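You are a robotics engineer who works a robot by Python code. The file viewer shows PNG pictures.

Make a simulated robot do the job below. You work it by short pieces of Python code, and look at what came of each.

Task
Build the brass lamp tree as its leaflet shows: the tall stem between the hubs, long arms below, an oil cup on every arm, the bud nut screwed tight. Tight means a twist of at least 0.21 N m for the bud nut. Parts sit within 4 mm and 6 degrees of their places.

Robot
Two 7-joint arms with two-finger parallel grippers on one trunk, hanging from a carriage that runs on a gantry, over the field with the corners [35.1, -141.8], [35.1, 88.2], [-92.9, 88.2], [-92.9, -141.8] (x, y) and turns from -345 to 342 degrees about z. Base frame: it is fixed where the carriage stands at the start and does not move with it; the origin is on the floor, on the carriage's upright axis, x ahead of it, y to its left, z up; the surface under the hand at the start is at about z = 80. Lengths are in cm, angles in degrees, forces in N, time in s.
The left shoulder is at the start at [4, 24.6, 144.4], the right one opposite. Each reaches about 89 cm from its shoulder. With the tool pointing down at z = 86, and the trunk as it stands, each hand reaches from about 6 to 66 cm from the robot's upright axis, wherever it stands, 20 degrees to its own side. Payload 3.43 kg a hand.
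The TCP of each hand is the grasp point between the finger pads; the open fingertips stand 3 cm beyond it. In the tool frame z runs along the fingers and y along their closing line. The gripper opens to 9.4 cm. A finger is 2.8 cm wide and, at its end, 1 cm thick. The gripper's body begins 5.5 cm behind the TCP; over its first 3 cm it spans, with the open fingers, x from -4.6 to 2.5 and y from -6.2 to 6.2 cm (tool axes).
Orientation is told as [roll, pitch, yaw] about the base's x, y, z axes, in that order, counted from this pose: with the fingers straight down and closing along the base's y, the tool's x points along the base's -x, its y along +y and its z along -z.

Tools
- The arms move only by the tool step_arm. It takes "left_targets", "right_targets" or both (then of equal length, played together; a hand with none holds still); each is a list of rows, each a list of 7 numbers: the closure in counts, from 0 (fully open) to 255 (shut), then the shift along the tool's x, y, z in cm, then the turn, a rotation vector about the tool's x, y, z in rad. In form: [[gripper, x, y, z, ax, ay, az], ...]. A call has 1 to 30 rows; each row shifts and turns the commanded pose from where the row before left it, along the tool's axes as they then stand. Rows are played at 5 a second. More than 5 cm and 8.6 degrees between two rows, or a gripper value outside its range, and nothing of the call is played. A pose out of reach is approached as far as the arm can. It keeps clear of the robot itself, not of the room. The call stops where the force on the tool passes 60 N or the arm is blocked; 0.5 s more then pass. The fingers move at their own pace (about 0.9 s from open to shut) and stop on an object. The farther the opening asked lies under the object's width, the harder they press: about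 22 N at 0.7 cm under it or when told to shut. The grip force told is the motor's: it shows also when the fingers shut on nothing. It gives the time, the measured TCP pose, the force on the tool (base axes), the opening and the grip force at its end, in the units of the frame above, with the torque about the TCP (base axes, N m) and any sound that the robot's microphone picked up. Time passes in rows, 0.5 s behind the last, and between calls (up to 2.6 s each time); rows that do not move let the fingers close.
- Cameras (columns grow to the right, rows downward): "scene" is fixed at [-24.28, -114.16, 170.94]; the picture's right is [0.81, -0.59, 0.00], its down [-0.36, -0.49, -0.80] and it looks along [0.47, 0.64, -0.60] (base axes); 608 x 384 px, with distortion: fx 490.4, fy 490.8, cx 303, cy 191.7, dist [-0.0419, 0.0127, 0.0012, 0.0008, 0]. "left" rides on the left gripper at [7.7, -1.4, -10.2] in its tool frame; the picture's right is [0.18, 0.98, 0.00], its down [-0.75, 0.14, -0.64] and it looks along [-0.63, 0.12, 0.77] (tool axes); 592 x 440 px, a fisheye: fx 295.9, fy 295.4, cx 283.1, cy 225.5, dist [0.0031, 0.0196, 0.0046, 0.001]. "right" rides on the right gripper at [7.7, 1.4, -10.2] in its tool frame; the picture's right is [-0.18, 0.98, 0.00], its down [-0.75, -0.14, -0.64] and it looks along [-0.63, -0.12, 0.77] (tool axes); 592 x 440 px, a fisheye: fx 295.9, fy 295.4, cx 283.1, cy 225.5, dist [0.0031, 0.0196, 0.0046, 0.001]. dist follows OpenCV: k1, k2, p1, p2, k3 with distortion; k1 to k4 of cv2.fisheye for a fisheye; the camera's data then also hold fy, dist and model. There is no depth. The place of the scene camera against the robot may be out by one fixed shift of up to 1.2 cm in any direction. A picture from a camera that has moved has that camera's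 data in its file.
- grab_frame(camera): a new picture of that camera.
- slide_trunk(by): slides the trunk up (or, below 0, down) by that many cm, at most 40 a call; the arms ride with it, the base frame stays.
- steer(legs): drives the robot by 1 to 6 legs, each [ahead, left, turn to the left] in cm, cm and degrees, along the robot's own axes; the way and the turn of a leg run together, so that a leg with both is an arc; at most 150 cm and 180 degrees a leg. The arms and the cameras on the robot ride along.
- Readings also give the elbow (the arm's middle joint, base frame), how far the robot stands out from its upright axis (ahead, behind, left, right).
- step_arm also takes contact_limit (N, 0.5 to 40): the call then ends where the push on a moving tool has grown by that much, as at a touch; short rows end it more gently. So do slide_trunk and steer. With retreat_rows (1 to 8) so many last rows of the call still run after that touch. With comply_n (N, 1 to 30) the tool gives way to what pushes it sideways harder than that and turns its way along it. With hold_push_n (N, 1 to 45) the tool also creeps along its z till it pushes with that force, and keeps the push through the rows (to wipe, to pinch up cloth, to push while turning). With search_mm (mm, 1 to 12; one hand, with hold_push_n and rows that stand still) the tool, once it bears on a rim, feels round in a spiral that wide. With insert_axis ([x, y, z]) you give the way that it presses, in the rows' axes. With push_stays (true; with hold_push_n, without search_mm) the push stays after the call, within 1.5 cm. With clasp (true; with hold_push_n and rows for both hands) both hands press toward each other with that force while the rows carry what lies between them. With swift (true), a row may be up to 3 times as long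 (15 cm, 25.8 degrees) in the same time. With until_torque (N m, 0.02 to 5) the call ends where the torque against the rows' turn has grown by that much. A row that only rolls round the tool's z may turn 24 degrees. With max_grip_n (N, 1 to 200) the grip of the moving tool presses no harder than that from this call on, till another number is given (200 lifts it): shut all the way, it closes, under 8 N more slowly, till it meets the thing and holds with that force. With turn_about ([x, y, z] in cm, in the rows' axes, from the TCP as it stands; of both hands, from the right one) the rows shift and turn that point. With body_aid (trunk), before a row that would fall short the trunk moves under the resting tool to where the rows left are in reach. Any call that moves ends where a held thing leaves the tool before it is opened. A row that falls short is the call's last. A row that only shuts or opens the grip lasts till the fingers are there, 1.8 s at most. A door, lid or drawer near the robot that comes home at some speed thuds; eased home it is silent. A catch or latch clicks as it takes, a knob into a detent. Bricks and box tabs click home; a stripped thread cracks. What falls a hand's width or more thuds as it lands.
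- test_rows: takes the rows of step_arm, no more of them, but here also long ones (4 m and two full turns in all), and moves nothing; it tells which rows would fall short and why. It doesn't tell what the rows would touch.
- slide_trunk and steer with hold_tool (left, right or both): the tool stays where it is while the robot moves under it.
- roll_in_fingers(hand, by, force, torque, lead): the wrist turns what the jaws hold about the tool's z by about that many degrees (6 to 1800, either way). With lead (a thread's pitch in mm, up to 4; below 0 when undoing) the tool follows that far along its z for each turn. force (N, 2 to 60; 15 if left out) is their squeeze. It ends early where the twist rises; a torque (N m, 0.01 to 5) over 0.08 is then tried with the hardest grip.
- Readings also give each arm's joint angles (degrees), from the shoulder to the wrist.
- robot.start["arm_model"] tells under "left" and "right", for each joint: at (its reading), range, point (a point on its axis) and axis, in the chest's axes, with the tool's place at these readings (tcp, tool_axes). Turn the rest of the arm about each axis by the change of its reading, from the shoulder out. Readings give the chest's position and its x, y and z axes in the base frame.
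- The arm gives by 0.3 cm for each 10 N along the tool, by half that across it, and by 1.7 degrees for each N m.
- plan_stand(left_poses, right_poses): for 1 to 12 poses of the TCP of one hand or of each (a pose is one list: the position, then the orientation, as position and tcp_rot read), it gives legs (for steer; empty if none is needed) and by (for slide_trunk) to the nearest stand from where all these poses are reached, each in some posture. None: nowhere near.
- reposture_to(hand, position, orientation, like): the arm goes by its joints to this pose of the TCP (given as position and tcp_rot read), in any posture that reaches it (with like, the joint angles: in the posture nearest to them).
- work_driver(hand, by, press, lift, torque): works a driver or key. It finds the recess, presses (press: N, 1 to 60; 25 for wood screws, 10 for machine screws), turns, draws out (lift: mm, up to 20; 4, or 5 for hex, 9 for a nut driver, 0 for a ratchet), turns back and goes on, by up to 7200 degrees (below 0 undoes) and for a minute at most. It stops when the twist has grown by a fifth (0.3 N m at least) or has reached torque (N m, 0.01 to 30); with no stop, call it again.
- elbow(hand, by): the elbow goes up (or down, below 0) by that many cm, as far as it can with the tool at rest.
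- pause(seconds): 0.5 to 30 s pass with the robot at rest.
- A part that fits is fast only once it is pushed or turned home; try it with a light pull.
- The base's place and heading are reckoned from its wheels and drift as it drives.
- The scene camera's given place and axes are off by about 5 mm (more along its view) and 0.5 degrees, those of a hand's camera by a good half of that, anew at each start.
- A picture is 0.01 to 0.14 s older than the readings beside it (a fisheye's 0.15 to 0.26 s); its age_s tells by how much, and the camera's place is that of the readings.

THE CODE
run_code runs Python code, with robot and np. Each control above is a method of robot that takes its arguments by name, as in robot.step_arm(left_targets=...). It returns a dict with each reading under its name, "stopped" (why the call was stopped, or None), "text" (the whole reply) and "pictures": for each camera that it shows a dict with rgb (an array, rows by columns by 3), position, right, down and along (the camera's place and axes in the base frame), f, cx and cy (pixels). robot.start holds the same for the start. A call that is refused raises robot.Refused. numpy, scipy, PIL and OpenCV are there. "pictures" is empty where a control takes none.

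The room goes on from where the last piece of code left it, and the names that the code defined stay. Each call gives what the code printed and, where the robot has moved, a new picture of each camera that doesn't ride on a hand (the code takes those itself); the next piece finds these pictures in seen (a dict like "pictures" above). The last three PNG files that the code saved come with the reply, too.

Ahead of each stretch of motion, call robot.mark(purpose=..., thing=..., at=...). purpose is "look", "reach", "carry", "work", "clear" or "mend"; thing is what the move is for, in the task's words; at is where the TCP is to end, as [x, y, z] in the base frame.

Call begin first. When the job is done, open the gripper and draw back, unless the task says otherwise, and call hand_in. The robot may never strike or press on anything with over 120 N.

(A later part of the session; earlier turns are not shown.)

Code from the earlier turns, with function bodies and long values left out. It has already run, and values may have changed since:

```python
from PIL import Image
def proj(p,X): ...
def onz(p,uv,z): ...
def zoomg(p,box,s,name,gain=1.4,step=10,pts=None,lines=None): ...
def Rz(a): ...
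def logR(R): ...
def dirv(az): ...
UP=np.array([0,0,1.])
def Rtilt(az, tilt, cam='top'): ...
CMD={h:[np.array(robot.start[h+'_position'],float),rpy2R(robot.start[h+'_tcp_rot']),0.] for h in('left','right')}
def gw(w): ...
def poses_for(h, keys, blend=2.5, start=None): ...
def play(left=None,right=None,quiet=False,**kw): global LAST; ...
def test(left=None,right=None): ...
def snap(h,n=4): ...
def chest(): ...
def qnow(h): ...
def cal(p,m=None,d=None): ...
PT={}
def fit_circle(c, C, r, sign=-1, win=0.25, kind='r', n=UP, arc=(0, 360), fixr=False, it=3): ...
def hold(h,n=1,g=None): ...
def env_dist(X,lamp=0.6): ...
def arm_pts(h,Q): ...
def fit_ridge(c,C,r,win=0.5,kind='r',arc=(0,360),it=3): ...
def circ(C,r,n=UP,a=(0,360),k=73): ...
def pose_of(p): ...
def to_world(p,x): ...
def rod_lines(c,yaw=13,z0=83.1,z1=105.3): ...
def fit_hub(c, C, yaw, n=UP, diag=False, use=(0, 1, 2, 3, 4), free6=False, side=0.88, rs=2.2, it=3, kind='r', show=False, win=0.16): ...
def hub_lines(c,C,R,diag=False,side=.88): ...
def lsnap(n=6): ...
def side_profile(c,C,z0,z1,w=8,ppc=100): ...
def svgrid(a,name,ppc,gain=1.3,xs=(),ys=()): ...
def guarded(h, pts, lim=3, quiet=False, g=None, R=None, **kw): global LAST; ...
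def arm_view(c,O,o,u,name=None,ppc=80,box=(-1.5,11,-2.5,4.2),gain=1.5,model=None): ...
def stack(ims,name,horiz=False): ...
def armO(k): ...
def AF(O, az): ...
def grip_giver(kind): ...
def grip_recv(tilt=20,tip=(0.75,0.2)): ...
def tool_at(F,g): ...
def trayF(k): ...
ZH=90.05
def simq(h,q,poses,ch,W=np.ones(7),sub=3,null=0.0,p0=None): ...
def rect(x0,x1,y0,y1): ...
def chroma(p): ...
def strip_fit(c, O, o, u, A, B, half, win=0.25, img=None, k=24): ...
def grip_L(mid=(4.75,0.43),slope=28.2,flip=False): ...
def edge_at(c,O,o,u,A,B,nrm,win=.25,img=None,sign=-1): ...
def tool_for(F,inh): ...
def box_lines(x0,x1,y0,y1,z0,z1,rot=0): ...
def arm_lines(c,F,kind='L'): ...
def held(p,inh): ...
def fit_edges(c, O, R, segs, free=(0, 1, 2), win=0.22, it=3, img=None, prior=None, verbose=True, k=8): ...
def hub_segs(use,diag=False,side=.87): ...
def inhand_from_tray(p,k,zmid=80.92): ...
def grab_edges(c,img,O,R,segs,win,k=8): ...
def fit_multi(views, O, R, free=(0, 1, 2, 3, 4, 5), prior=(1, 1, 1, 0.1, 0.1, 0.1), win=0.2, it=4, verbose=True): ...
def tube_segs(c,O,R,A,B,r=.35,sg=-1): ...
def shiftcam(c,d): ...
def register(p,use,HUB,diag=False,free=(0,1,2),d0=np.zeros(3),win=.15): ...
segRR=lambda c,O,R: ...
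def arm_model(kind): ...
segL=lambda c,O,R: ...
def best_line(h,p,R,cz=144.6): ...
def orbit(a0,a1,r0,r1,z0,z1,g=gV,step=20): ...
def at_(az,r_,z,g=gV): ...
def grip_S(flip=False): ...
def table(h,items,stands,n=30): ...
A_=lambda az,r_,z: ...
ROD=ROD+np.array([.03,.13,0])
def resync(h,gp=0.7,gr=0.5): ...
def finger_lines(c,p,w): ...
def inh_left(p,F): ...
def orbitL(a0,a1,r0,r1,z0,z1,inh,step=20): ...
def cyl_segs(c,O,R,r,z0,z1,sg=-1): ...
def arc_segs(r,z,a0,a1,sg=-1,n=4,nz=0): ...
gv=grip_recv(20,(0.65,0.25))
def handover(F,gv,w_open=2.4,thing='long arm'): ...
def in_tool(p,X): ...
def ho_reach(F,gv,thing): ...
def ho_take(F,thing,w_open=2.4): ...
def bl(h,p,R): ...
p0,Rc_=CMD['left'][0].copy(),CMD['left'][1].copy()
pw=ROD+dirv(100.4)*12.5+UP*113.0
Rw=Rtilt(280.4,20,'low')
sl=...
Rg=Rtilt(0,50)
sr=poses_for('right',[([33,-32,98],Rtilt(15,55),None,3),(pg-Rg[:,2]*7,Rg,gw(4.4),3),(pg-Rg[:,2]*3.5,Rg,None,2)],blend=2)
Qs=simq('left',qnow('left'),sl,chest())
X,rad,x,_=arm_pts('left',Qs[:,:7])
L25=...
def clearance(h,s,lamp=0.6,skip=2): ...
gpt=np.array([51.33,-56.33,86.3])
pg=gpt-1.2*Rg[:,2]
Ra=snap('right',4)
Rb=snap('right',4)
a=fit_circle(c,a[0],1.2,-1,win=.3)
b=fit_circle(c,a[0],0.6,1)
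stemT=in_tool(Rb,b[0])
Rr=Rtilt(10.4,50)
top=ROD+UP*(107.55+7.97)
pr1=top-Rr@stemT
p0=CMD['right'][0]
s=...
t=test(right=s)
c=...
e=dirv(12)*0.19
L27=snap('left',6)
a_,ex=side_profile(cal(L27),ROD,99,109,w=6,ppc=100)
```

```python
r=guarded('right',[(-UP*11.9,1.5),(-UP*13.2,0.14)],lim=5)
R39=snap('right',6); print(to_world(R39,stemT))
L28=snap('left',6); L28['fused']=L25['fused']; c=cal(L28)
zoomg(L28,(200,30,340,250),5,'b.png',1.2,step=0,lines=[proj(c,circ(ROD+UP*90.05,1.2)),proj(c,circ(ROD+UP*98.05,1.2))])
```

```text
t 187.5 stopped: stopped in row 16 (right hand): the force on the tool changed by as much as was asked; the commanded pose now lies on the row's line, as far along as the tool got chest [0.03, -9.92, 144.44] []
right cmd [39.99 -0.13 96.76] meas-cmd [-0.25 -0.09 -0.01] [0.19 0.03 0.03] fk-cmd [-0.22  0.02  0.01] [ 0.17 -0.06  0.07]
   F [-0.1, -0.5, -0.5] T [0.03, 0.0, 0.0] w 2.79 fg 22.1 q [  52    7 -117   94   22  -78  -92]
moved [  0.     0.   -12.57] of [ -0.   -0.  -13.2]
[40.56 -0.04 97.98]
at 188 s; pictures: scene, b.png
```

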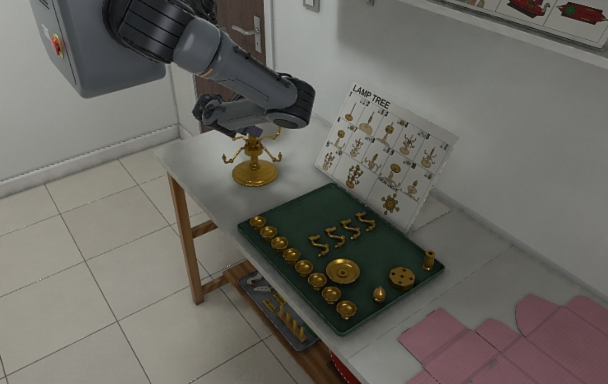

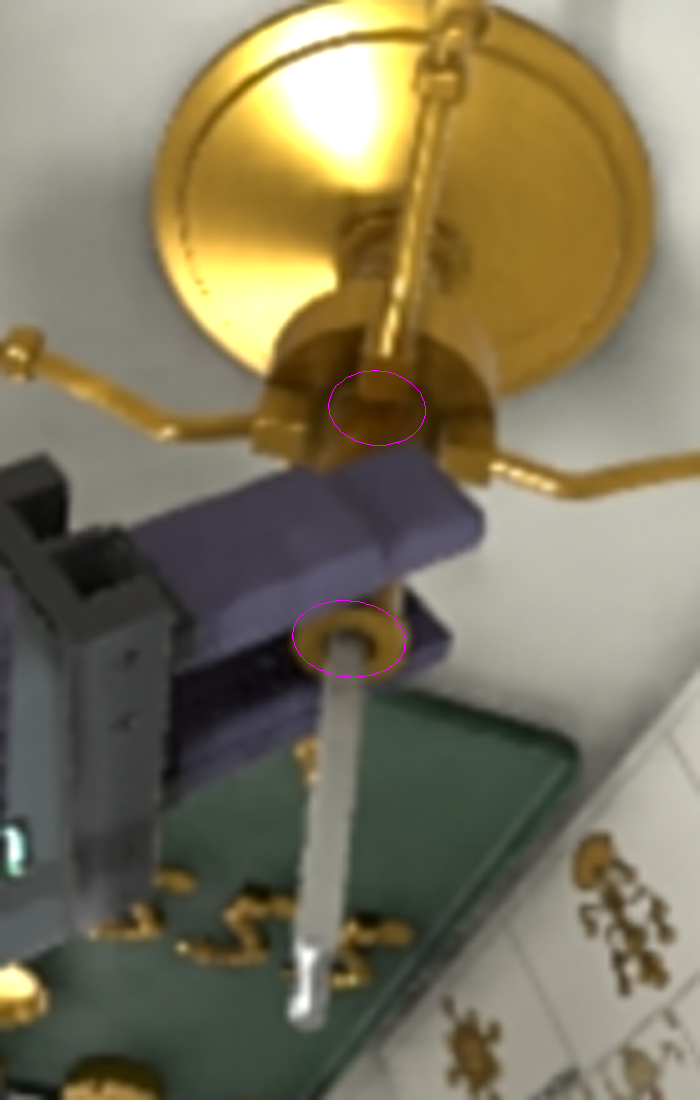

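```python
resync('right',.9,.6); p0=CMD['right'][0].copy()
s1=poses_for('right',[(None,None,gw(5.2),-1),(None,None,None,-1.5),(p0-dirv(10.4)*5.5+UP*3.0,None,None,2.2)],blend=1.5)
hb=np.array([44.17,-62.2,82.26]); Rg=Rtilt(-103.4,50); pg=np.array([*(hb-dirv(-103.4)*.9)[:2],83.65])
s2=poses_for('right',[([35,-16,100],Rtilt(0,50),gw(7.6)),([42,-46,95],Rtilt(-60,50),None),(pg+UP*5.5,Rg,None),(pg+UP*3.2,None,None,2)],start=s1[-1],blend=2)
clearance('right',s1+s2); t=test(right=s1+s2)
if 'every row' in t['text']:
    robot.mark(purpose='clear',thing='tall stem',at=list(s1[-1][0])); play(right=s1,quiet=True)
    robot.mark(purpose='reach',thing='eight-sided hub',at=list(pg)); r=play(right=s2)
    R40=snap('right',6); c=cal(R40); C,yaw,Rh=fit_hub(c,hb,-13.4,diag=True,win=.3,it=4,show=True); fit_hub(c,C,yaw,diag=True,free6='z',show=True)
    zoomg(R40,(130,20,450,290),4,'a.png',1.4,step=0,lines=hub_lines(c,C,Rh,True))
```

```text
right min clearance 1.0 row 1 point 12 [ 38.5  -0.4 109.6] end q [ 22.  25. -42.  49.  46. -85. -96.   0.]
test n=27: every row is in reach
t 194.2 stopped: None chest [-0.07, -9.97, 144.6] []
right cmd [ 44.38 -61.32  86.85] meas-cmd [ 0.17 -0.09  0.  ] [-0.04  0.27  0.39] fk-cmd [ 0.08 -0.02  0.11] [-0.05  0.3   0.38]
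   F [0.0, 0.3, 0.1] T [-0.01, -0.02, -0.01] w 7.52 fg 0.0 q [ 21  28 -43  53  33 -87 -84]
hub [ 44.12 -62.21  82.26] yaw -13.46 normal [-0. -0.] side 0.837 res 0.0114 140
hub [ 44.13 -62.22  82.21] yaw -13.44 normal [-0. -0.] side 0.839 res 0.0123 140
at 194 s; pictures: scene, a.png
```

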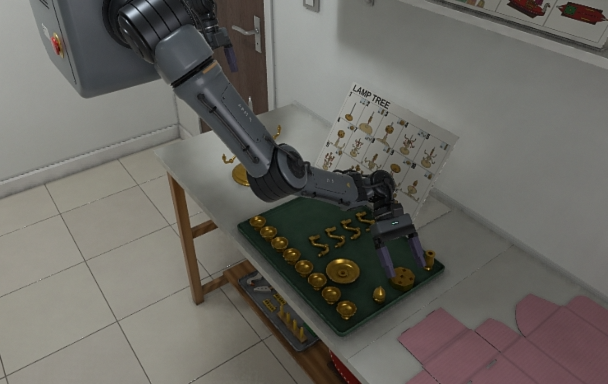

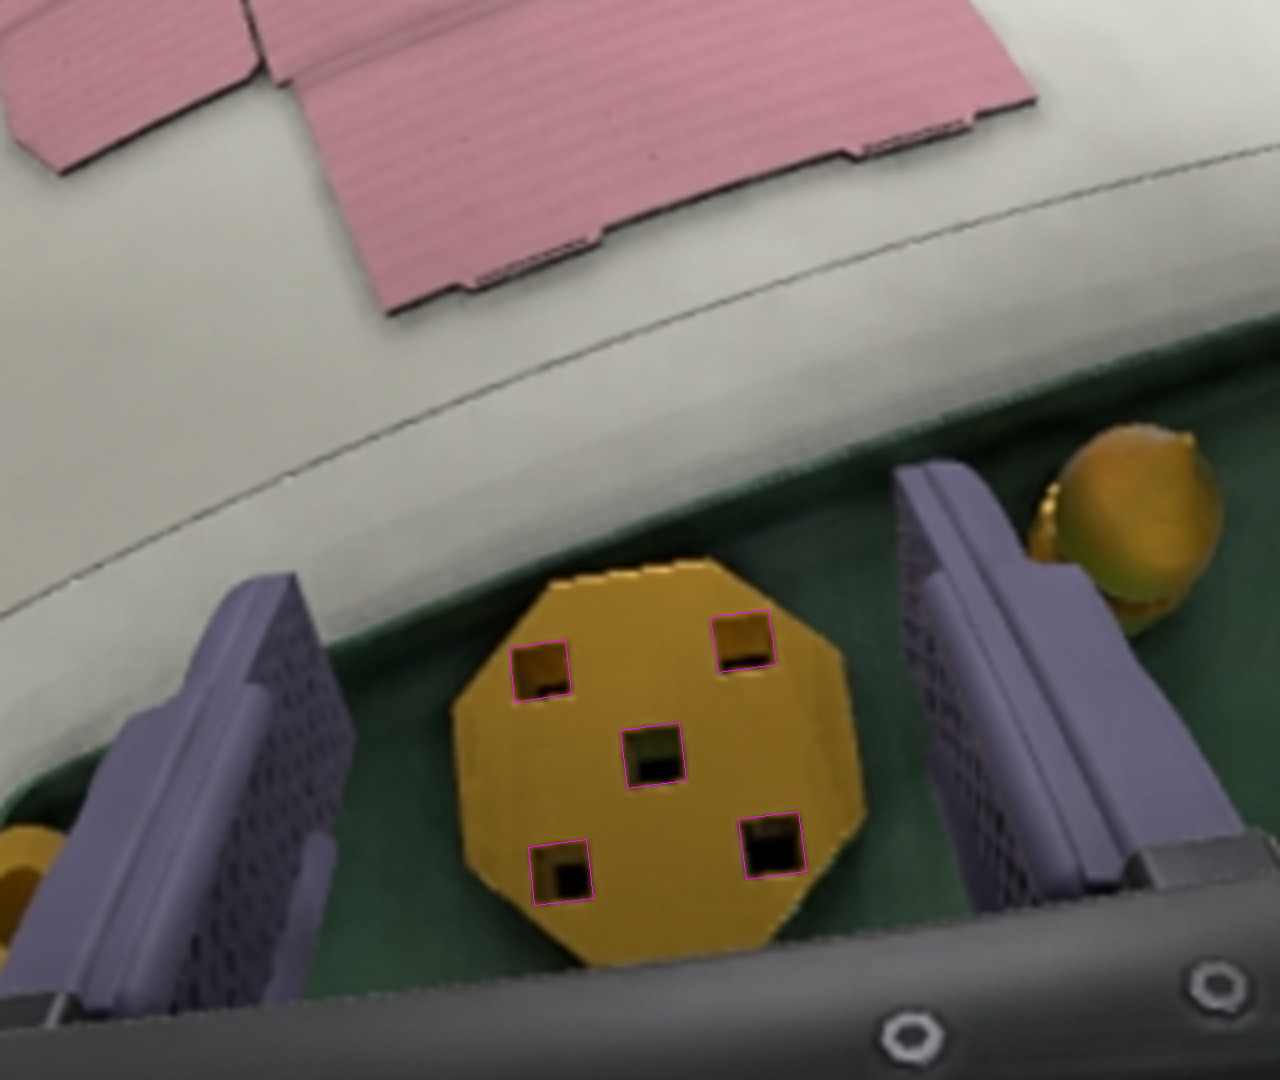

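```python
zoomg(R40,(150,120,450,420),3,'a.png',lines=hub_lines(R40,C,Rh,True))
```

```text
at 194 s; pictures: a.png
```

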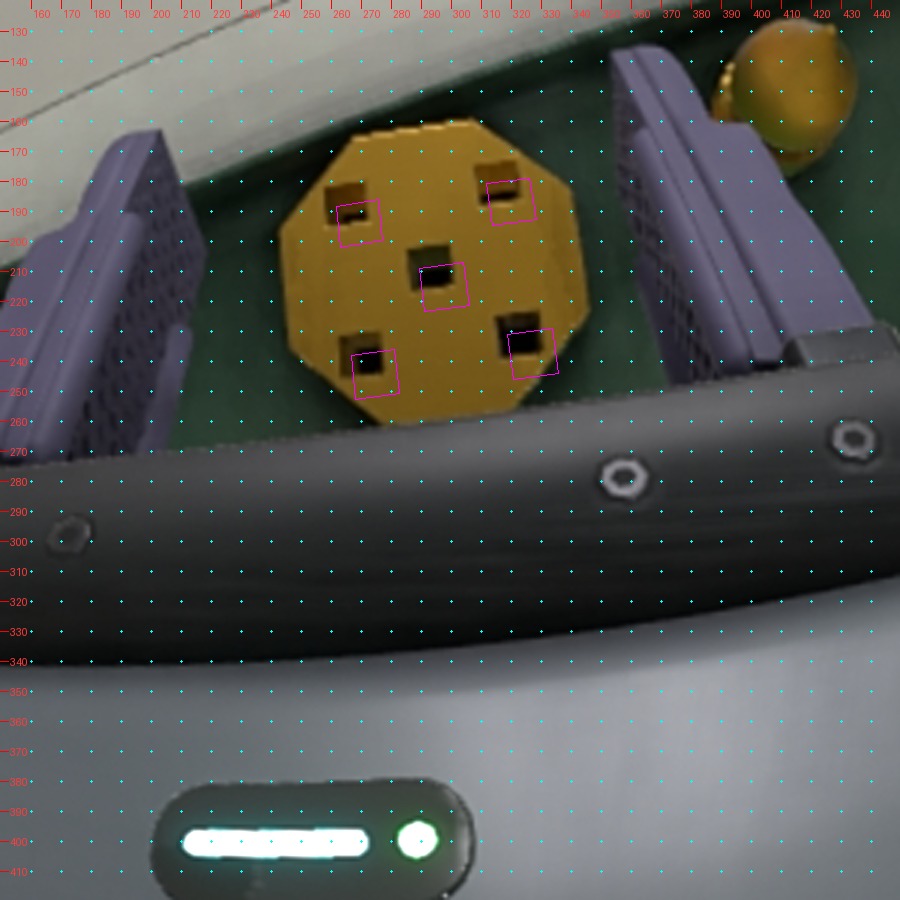

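```python
c=cal(R40)
C0=onz(c,(293,209),82.26); print(C0)
C,yaw,Rh=fit_hub(c,C0,-13.4,diag=True,show=True)
C,yaw,Rh=fit_hub(c,C,yaw,diag=True,show=True)
zoomg(R40,(150,120,450,420),3,'a.png',lines=hub_lines(c,C,Rh,True),step=0)
print(pose_of(R40)[0], R40['meas'][0], R40['fk'][0])
```

```text
[ 44.13 -62.18  82.26]
hub [ 44.12 -62.21  82.26] yaw -13.46 normal [-0. -0.] side 0.837 res 0.0122 140
hub [ 44.12 -62.21  82.26] yaw -13.46 normal [-0. -0.] side 0.837 res 0.0122 140
[ 44.49 -61.38  86.89] [ 44.55 -61.41  86.85] [ 44.46 -61.35  86.96]
at 194 s; pictures: a.png
```

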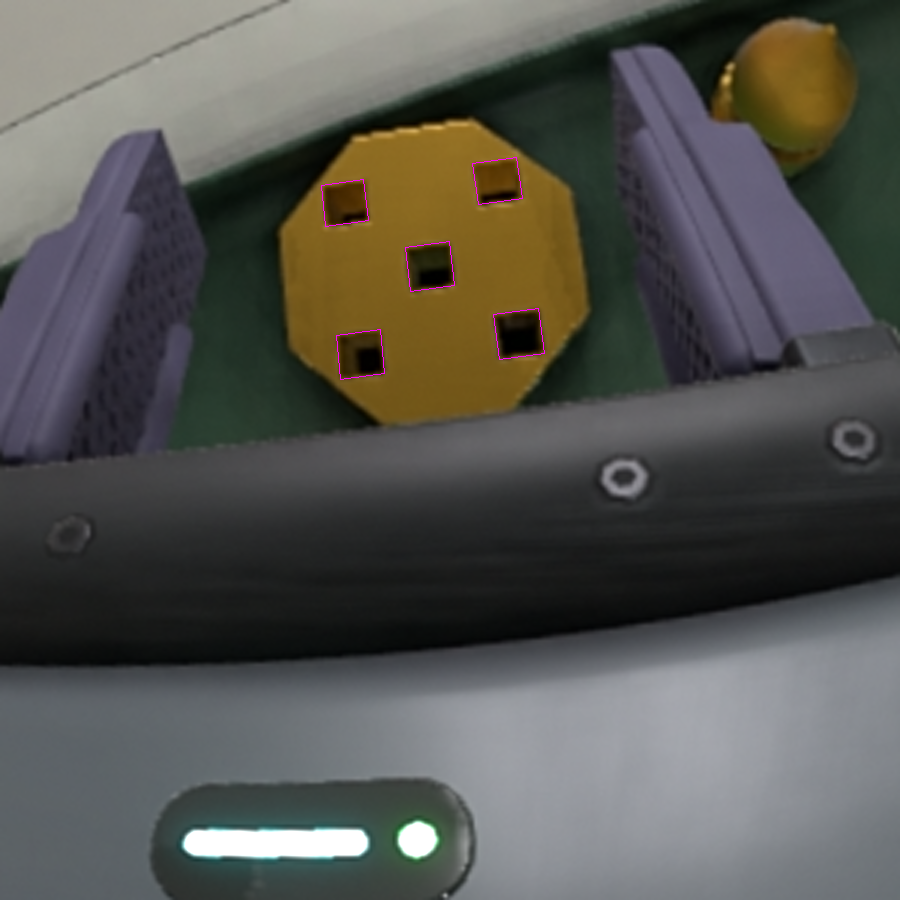

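```python
t,Rp=pose_of(R40)
CMD['right'][0]=t.copy(); CMD['right'][1]=Rp.copy()
tg=np.r_[C[:2],83.65]-0.9*dirv(-103.45)
Rg=Rtilt(-103.45,50)
print(tg,t,np.degrees(logR(Rg@Rp.T)))
robot.mark(purpose='reach',thing='eight-sided hub',at=[float(v) for v in tg])
s=poses_for('right',[(tg,Rg,None,1.2)],blend=1.5)
r=play(right=s,contact_limit=6)
if not r['stopped']:
    r=play(right=hold('right',1,255))
R41=snap('right'); c=cal(R41)
C2,yaw2,Rh2=fit_hub(c,C,yaw,diag=True,show=True)
C2,yaw2,Rh2=fit_hub(c,C2,yaw2,diag=True,show=True)
zoomg(R41,(150,120,450,420),3,'a.png',lines=hub_lines(c,C2,Rh2,True),step=0)
```

```text
[ 44.33 -61.34  83.65] [ 44.49 -61.38  86.89] [ 0.08 -0.35 -0.43]
t 196.0 stopped: None chest [-0.07, -9.97, 144.6] []
right cmd [ 44.33 -61.34  83.65] meas-cmd [0.16 0.11 0.17] [ 0.01 -0.4  -0.09] fk-cmd [0.03 0.03 0.14] [-0.03 -0.28 -0.13]
   F [-0.3, 0.0, -1.2] T [0.03, -0.04, 0.03] w 7.52 fg 0.0 q [ 23  24 -41  43  30 -80 -80]
t 197.2 stopped: None chest [-0.07, -9.98, 144.6] []
right cmd [ 44.33 -61.34  83.65] meas-cmd [0.03 0.03 0.06] [ 0.02 -0.34 -0.17] fk-cmd [ 0.01 -0.03  0.16] [ 0.01 -0.36 -0.15]
   F [-0.8, 0.6, 1.0] T [-0.12, 0.1, 0.07] w 5.97 fg 22.0 q [ 23  24 -41  43  30 -80 -80]
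hub [ 44.13 -62.34  82.26] yaw -13.38 normal [ 0. -0.] side 0.858 res 0.0117 140
hub [ 44.13 -62.34  82.26] yaw -13.38 normal [ 0. -0.] side 0.858 res 0.0118 140
at 197 s; pictures: scene, a.png
```

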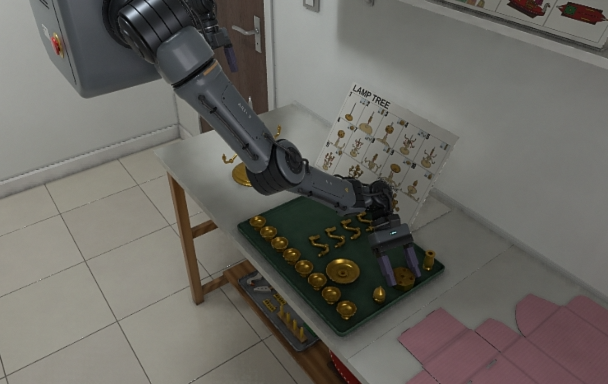

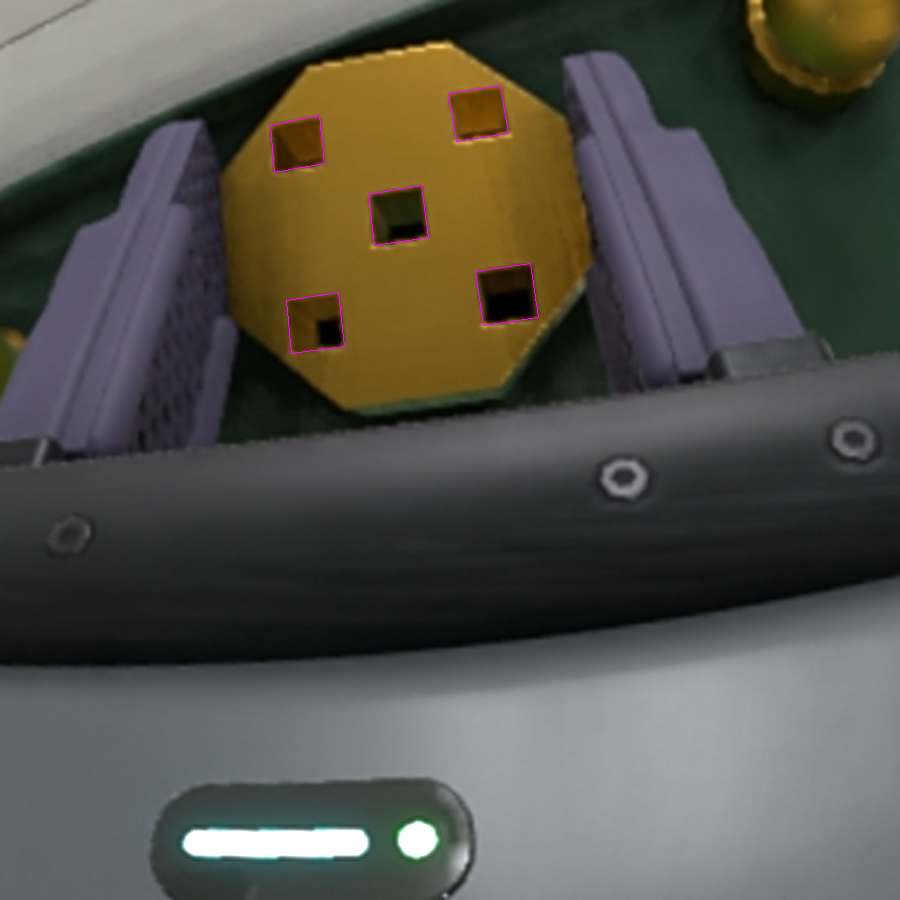

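```python
t,Rp=pose_of(R41)
inhB=(in_tool(R41,C2),Rp.T@Rh2)
print('in hand',inhB[0], 'tool yaw vs hub', np.degrees(logR(Rp@Rtilt(-103.38,50).T)))
CMD['right'][0]=t.copy(); CMD['right'][1]=Rp.copy()
# hub pose over rod: yaw 10.4+90
Rhub=Rz(10.4+90)
Rt=Rhub@inhB[1].T
ptop=np.array([ROD[0],ROD[1],107.6+2.0])
pt=ptop-Rt@inhB[0]
print(pt,np.degrees(logR(Rt@Rtilt(10.4,50).T)))
p0=CMD['right'][0]
keys=[(p0+UP*4,None,None,2.0),(np.array([43,-50,100]),Rz(25)@Rp,None),(np.array([39.5,-16,113]),Rz(-12)@Rt,None),(pt+UP*2.0+np.array([0,-2.5,0]),Rt,None),(pt,Rt,None,1.5)]
s=poses_for('right',keys); print(len(s))
t_=test(right=s); clearance('right',s)
```

```text
in hand [-0.45 -0.02  1.75] tool yaw vs hub [ 0.01 -0.31 -0.22]
[ 39.48  -0.22 111.07] [ 0.28  0.13 -0.22]
24
test n=24: every row is in reach
right min clearance 4.2 row 0 point 10 [ 46.  -54.3  84.2] end q [ 51.  12. -94. 113.  -2. -93. -90.   0.]
at 197 s; pictures: scene
```

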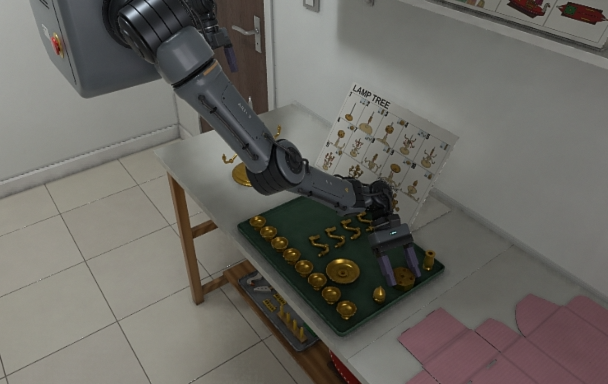

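```python
robot.mark(purpose='carry',thing='eight-sided hub',at=[float(v) for v in pt])
r=play(right=s)
R42=snap('right'); L42=snap('left'); L42['fused']=L25['fused']
c=cal(R42); cl=cal(L42)
Ch,Rhh=held(R42,inhB)
C3,yaw3,Rh3=fit_hub(c,Ch,10.4,diag=True,show=True)
print('pred',Ch)
zoomg(R42,(150,120,450,420),3,'a.png',lines=hub_lines(c,C3,Rh3,True)+rod_lines(c,10.4,98,105.3),pts=proj(c,ROD+UP*107.03),step=0)
Image.fromarray(np.asarray(L42['rgb']).astype(np.uint8)).resize((1184,880)).save('b.png')
```

```text
t 202.4 stopped: None chest [-0.09, -9.98, 144.64] []
right cmd [ 39.48  -0.22 111.07] meas-cmd [0.27 0.   0.05] [-0.03  0.32 -0.3 ] fk-cmd [0.06 0.06 0.08] [-0.06  0.33 -0.04]
   F [0.1, 0.0, -4.1] T [0.0, 0.05, -0.05] w 5.97 fg 22.3 q [ 50  12 -94 113  -1 -93 -92]
hub [ 40.59  -0.04 109.63] yaw 10.46 normal [ 0. -0.] side 0.894 res 0.0162 136
pred [ 40.63  -0.03 109.63]
at 202 s; pictures: scene, a.png, b.png
```

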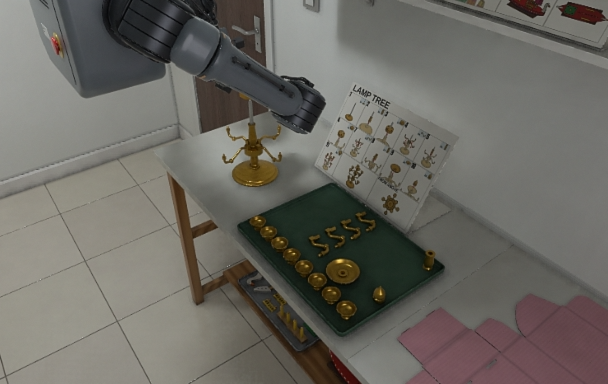

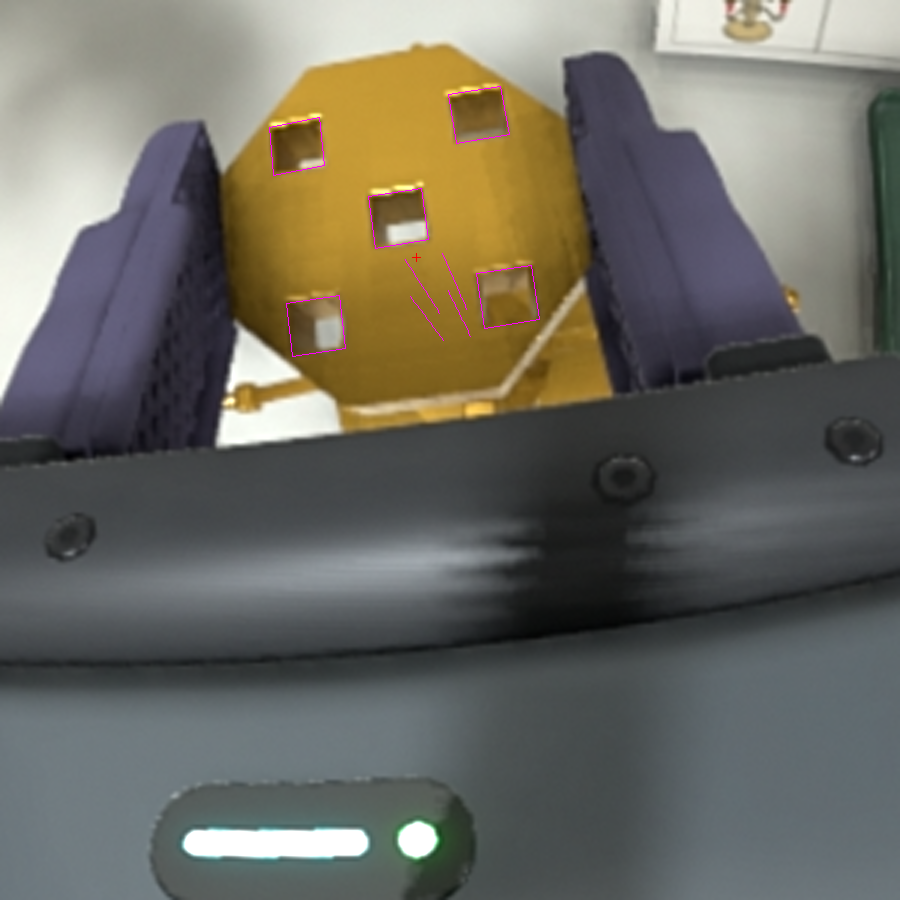

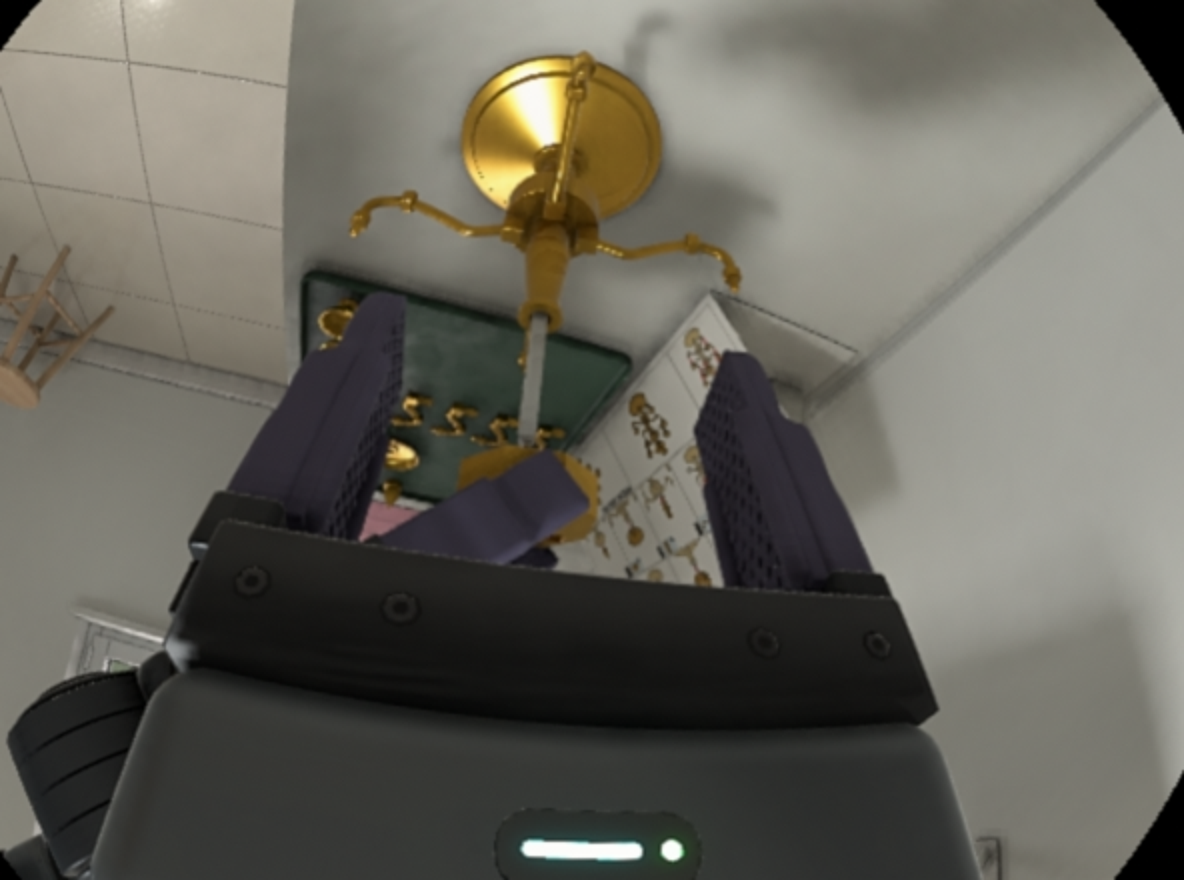

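```python
def oct_lines(c,C,yaw,af=6.0,th=2.0):
    out=[]
    for dz in (0,-th):
        out.append(proj(c,[C+UP*dz+dirv(yaw+22.5+45*k)*af/2/np.cos(np.radians(22.5)) for k in range(9)]))
    return out
a,ex=side_profile(cl,ROD,100,112,w=10,ppc=80)
svgrid(a,'a.png',80,xs=(2,4.6,5.4,8),ys=(112-107.03,112-105.3)); print(ex)
zoomg(L42,(210,140,320,290),7,'b.png',lines=oct_lines(cl,np.r_[ROD[:2],109.63],10.4)+rod_lines(cl,10.4,98,105.3),step=0)
pins=[ROD+dirv(10.4+90*k)*11.7+UP*z for k in range(4) for z in (92.1,93.2)]
zoomg(R42,(200,120,440,280),5,'c.png',pts=proj(c,pins),step=0)
```

```text
[-0.97 -0.25  0.  ]
at 202 s; pictures: a.png, b.png, c.png
```

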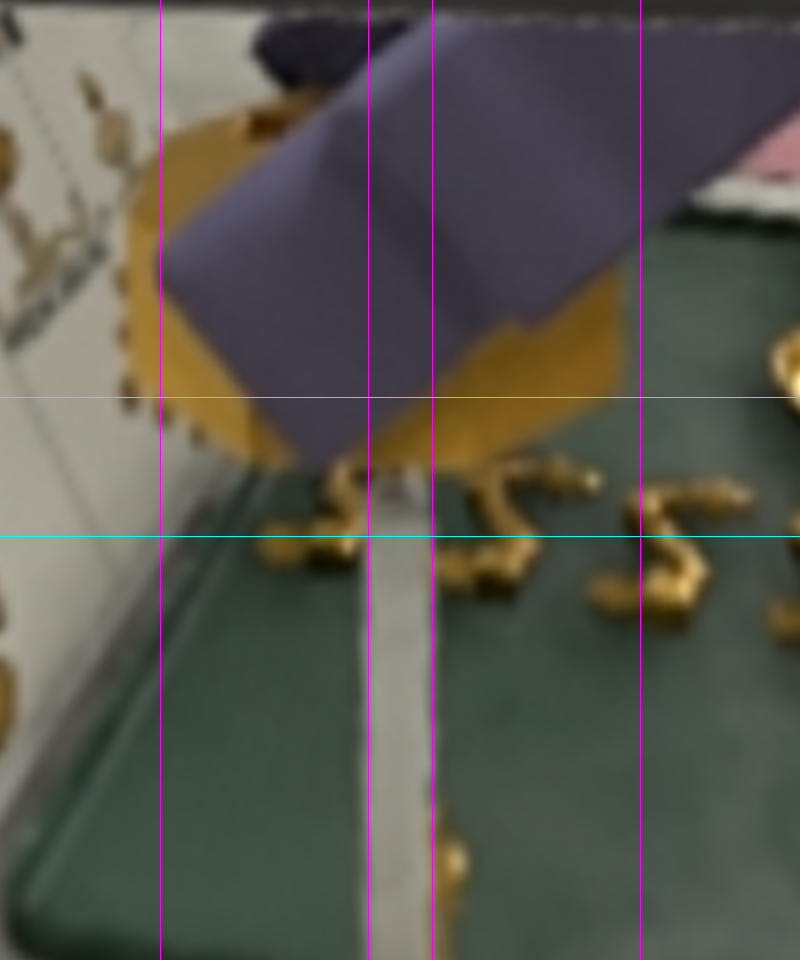

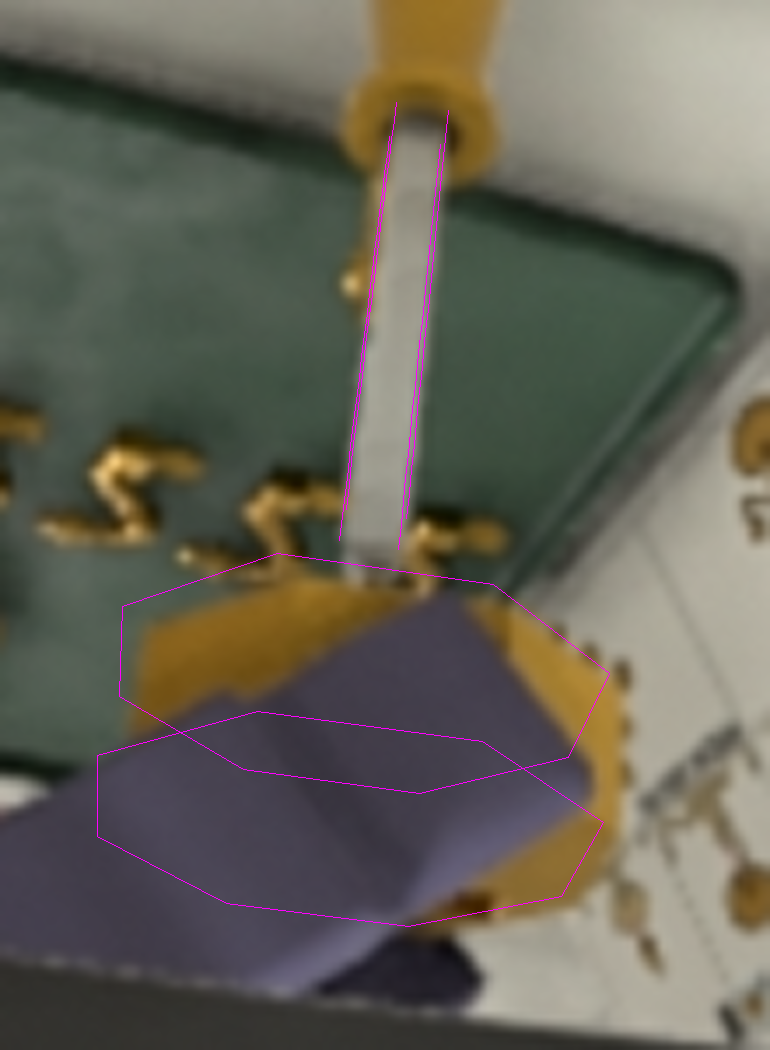

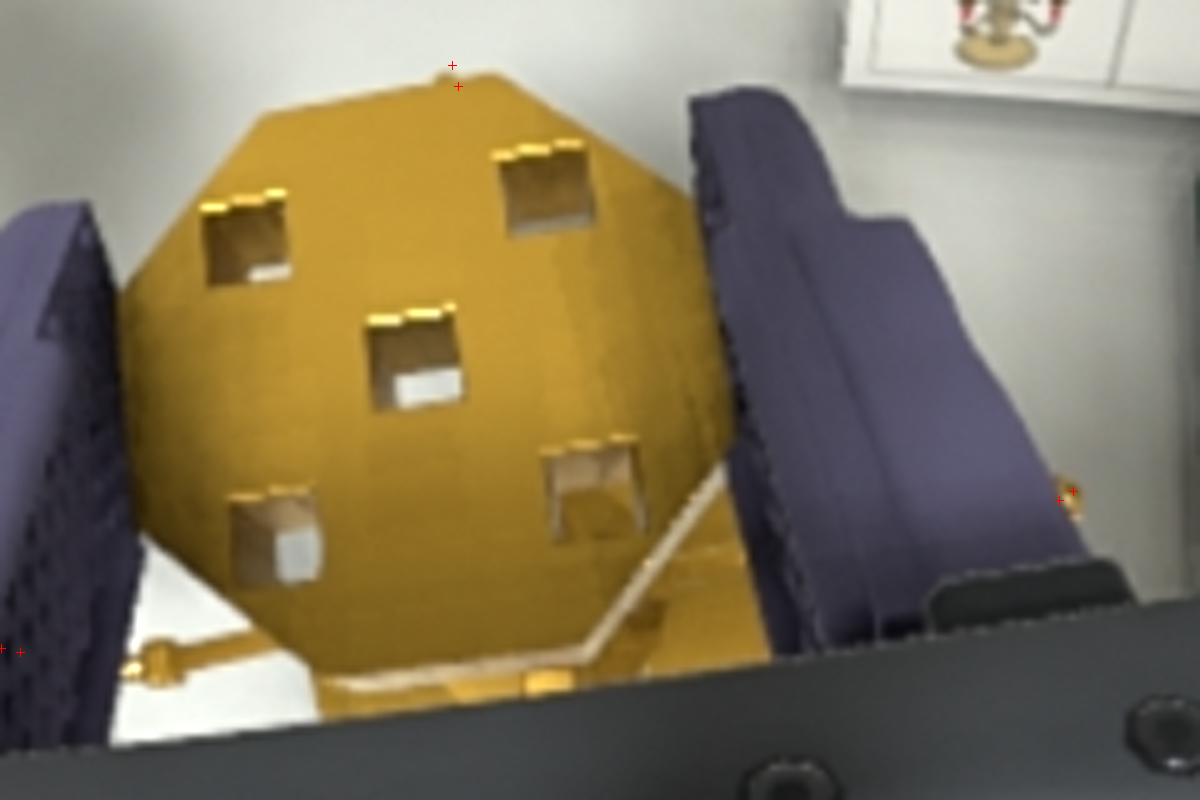

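```python
d=-0.26*dirv(12)+0.04*dirv(102)
robot.mark(purpose='carry',thing='eight-sided hub',at=[float(v) for v in CMD['right'][0]+d-UP*1.6])
r=guarded('right',[(d-UP*0.2,0.2),(d-UP*1.6,0.15)],lim=3)
R43=snap('right'); L43=snap('left'); L43['fused']=L25['fused']
c=cal(R43); cl=cal(L43)
Ch,Rhh=held(R43,inhB)
C3,yaw3,Rh3=fit_hub(c,Ch,10.4,diag=True,show=True)
zoomg(R43,(250,160,320,230),12,'b.png',lines=hub_lines(c,C3,Rh3,True)[:1]+hub_lines(c,C3-UP*1.0,Rh3,True)[:1],pts=proj(c,C3-UP*1.0),step=0)
a,ex=side_profile(cl,ROD,100,112,w=10,ppc=80)
svgrid(a,'a.png',80,xs=(2,4.6,5.4,8),ys=(112-107.03,112-105.3))
```

```text
t 204.9 stopped: None chest [-0.09, -9.98, 144.64] []
right cmd [ 39.22  -0.24 109.47] meas-cmd [ 0.15 -0.1   0.16] [-0.09  0.31 -0.27] fk-cmd [ 0.08 -0.04  0.12] [-0.08  0.35 -0.28]
   F [0.6, -0.7, -4.4] T [-0.05, 0.03, -0.03] w 5.97 fg 21.8 q [ 52  12 -97 112   0 -92 -89]
moved [-0.26 -0.01 -1.6 ] of [-0.26 -0.01 -1.6 ]
hub [ 40.31  -0.1  108.06] yaw 10.06 normal [0. 0.] side 0.888 res 0.0151 133
at 205 s; pictures: scene, b.png, a.png
```

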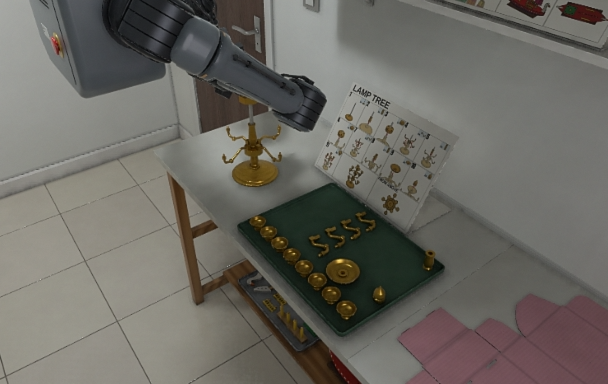

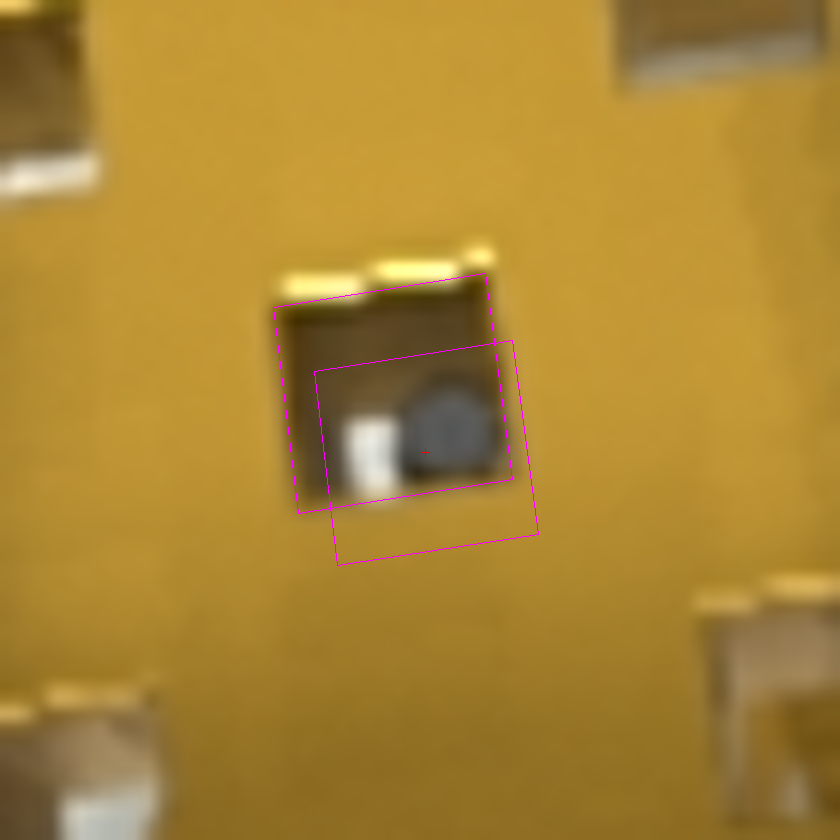

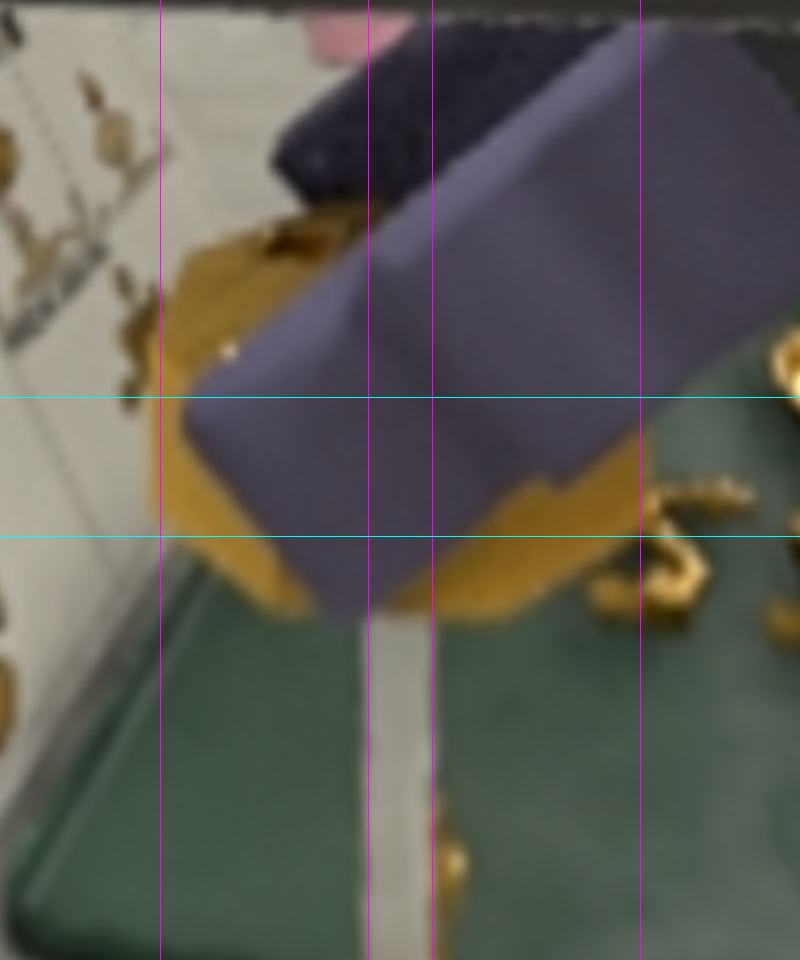

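```python
d=0.05*dirv(10.4)+0.11*dirv(-79.6)
robot.mark(purpose='carry',thing='eight-sided hub',at=[float(v) for v in CMD['right'][0]+d-UP*8.1])
r=guarded('right',[(d-UP*0.2,0.12),(d-UP*1.2,0.1),(d-UP*2.6,0.2)],lim=6,R=Rz(0.25)@CMD['right'][1])
R44=snap('right'); c=cal(R44)
Ch,Rhh=held(R44,inhB); print(Ch)
zoomg(R44,(220,130,360,270),6,'b.png',step=0)
```

```text
t 209.2 stopped: None chest [-0.09, -9.98, 144.64] []
right cmd [ 39.29  -0.34 106.87] meas-cmd [ 0.16 -0.09  0.02] [0.26 0.16 0.06] fk-cmd [ 0.05 -0.03  0.11] [0.33 0.12 0.05]
   F [0.1, 0.5, -4.0] T [-0.03, 0.02, -0.01] w 5.97 fg 21.7 q [  54   12 -102  109    0  -88  -85]
moved [ 0.07 -0.1  -2.6 ] of [ 0.07 -0.1  -2.6 ]
[ 40.41  -0.15 105.44]
at 209 s; pictures: scene, b.png
```

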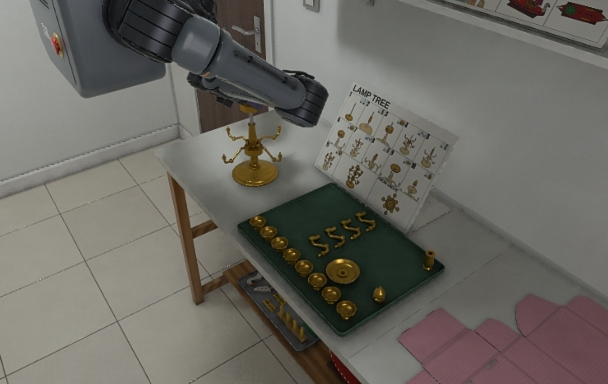

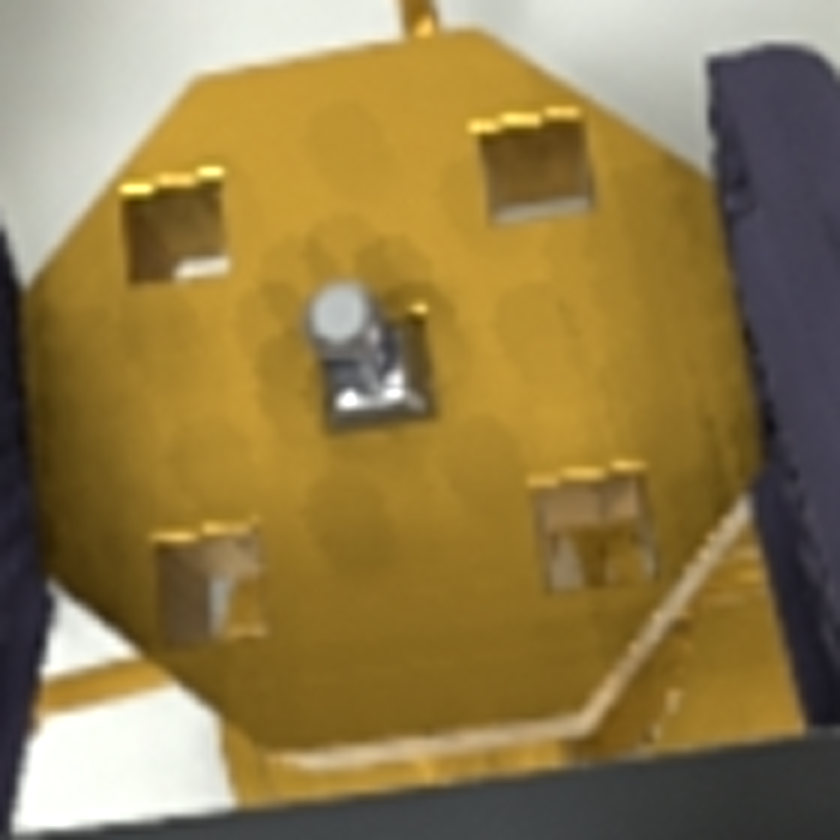

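```python
r=guarded('right',[(-UP*4.8,0.4),(-UP*5.9,0.1)],lim=5)
R45=snap('right'); c=cal(R45)
Ch,Rhh=held(R45,inhB); print(Ch)
L45=snap('left'); L45['fused']=L25['fused']; cl=cal(L45)
a,ex=side_profile(cl,ROD,94,108,w=10,ppc=70)
svgrid(a,'a.png',70,xs=(2,4.6,5.4,8),ys=(108-107.03,108-105.3,108-100.05,108-98))
zoomg(R45,(150,60,450,360),3,'b.png',step=0)
```

```text
t 213.7 stopped: stopped in row 20 (right hand): the force on the tool changed by as much as was asked; the commanded pose now lies on the row's line, as far along as the tool got chest [-0.06, -9.99, 144.63] []
right cmd [ 39.29  -0.34 101.54] meas-cmd [ 0.15  0.03 -0.05] [-0.09 -0.1  -0.2 ] fk-cmd [ 0.06 -0.03  0.07] [-0.02 -0.07 -0.12]
   F [1.9, -1.8, -2.9] T [-0.07, -0.02, -0.01] w 5.97 fg 22.2 q [  56    9 -111  102    2  -84  -78]
moved [ 0.    0.   -5.33] of [-0.  -0.  -5.9]
[ 40.43  -0.15 100.08]
at 214 s; pictures: scene, a.png, b.png
```

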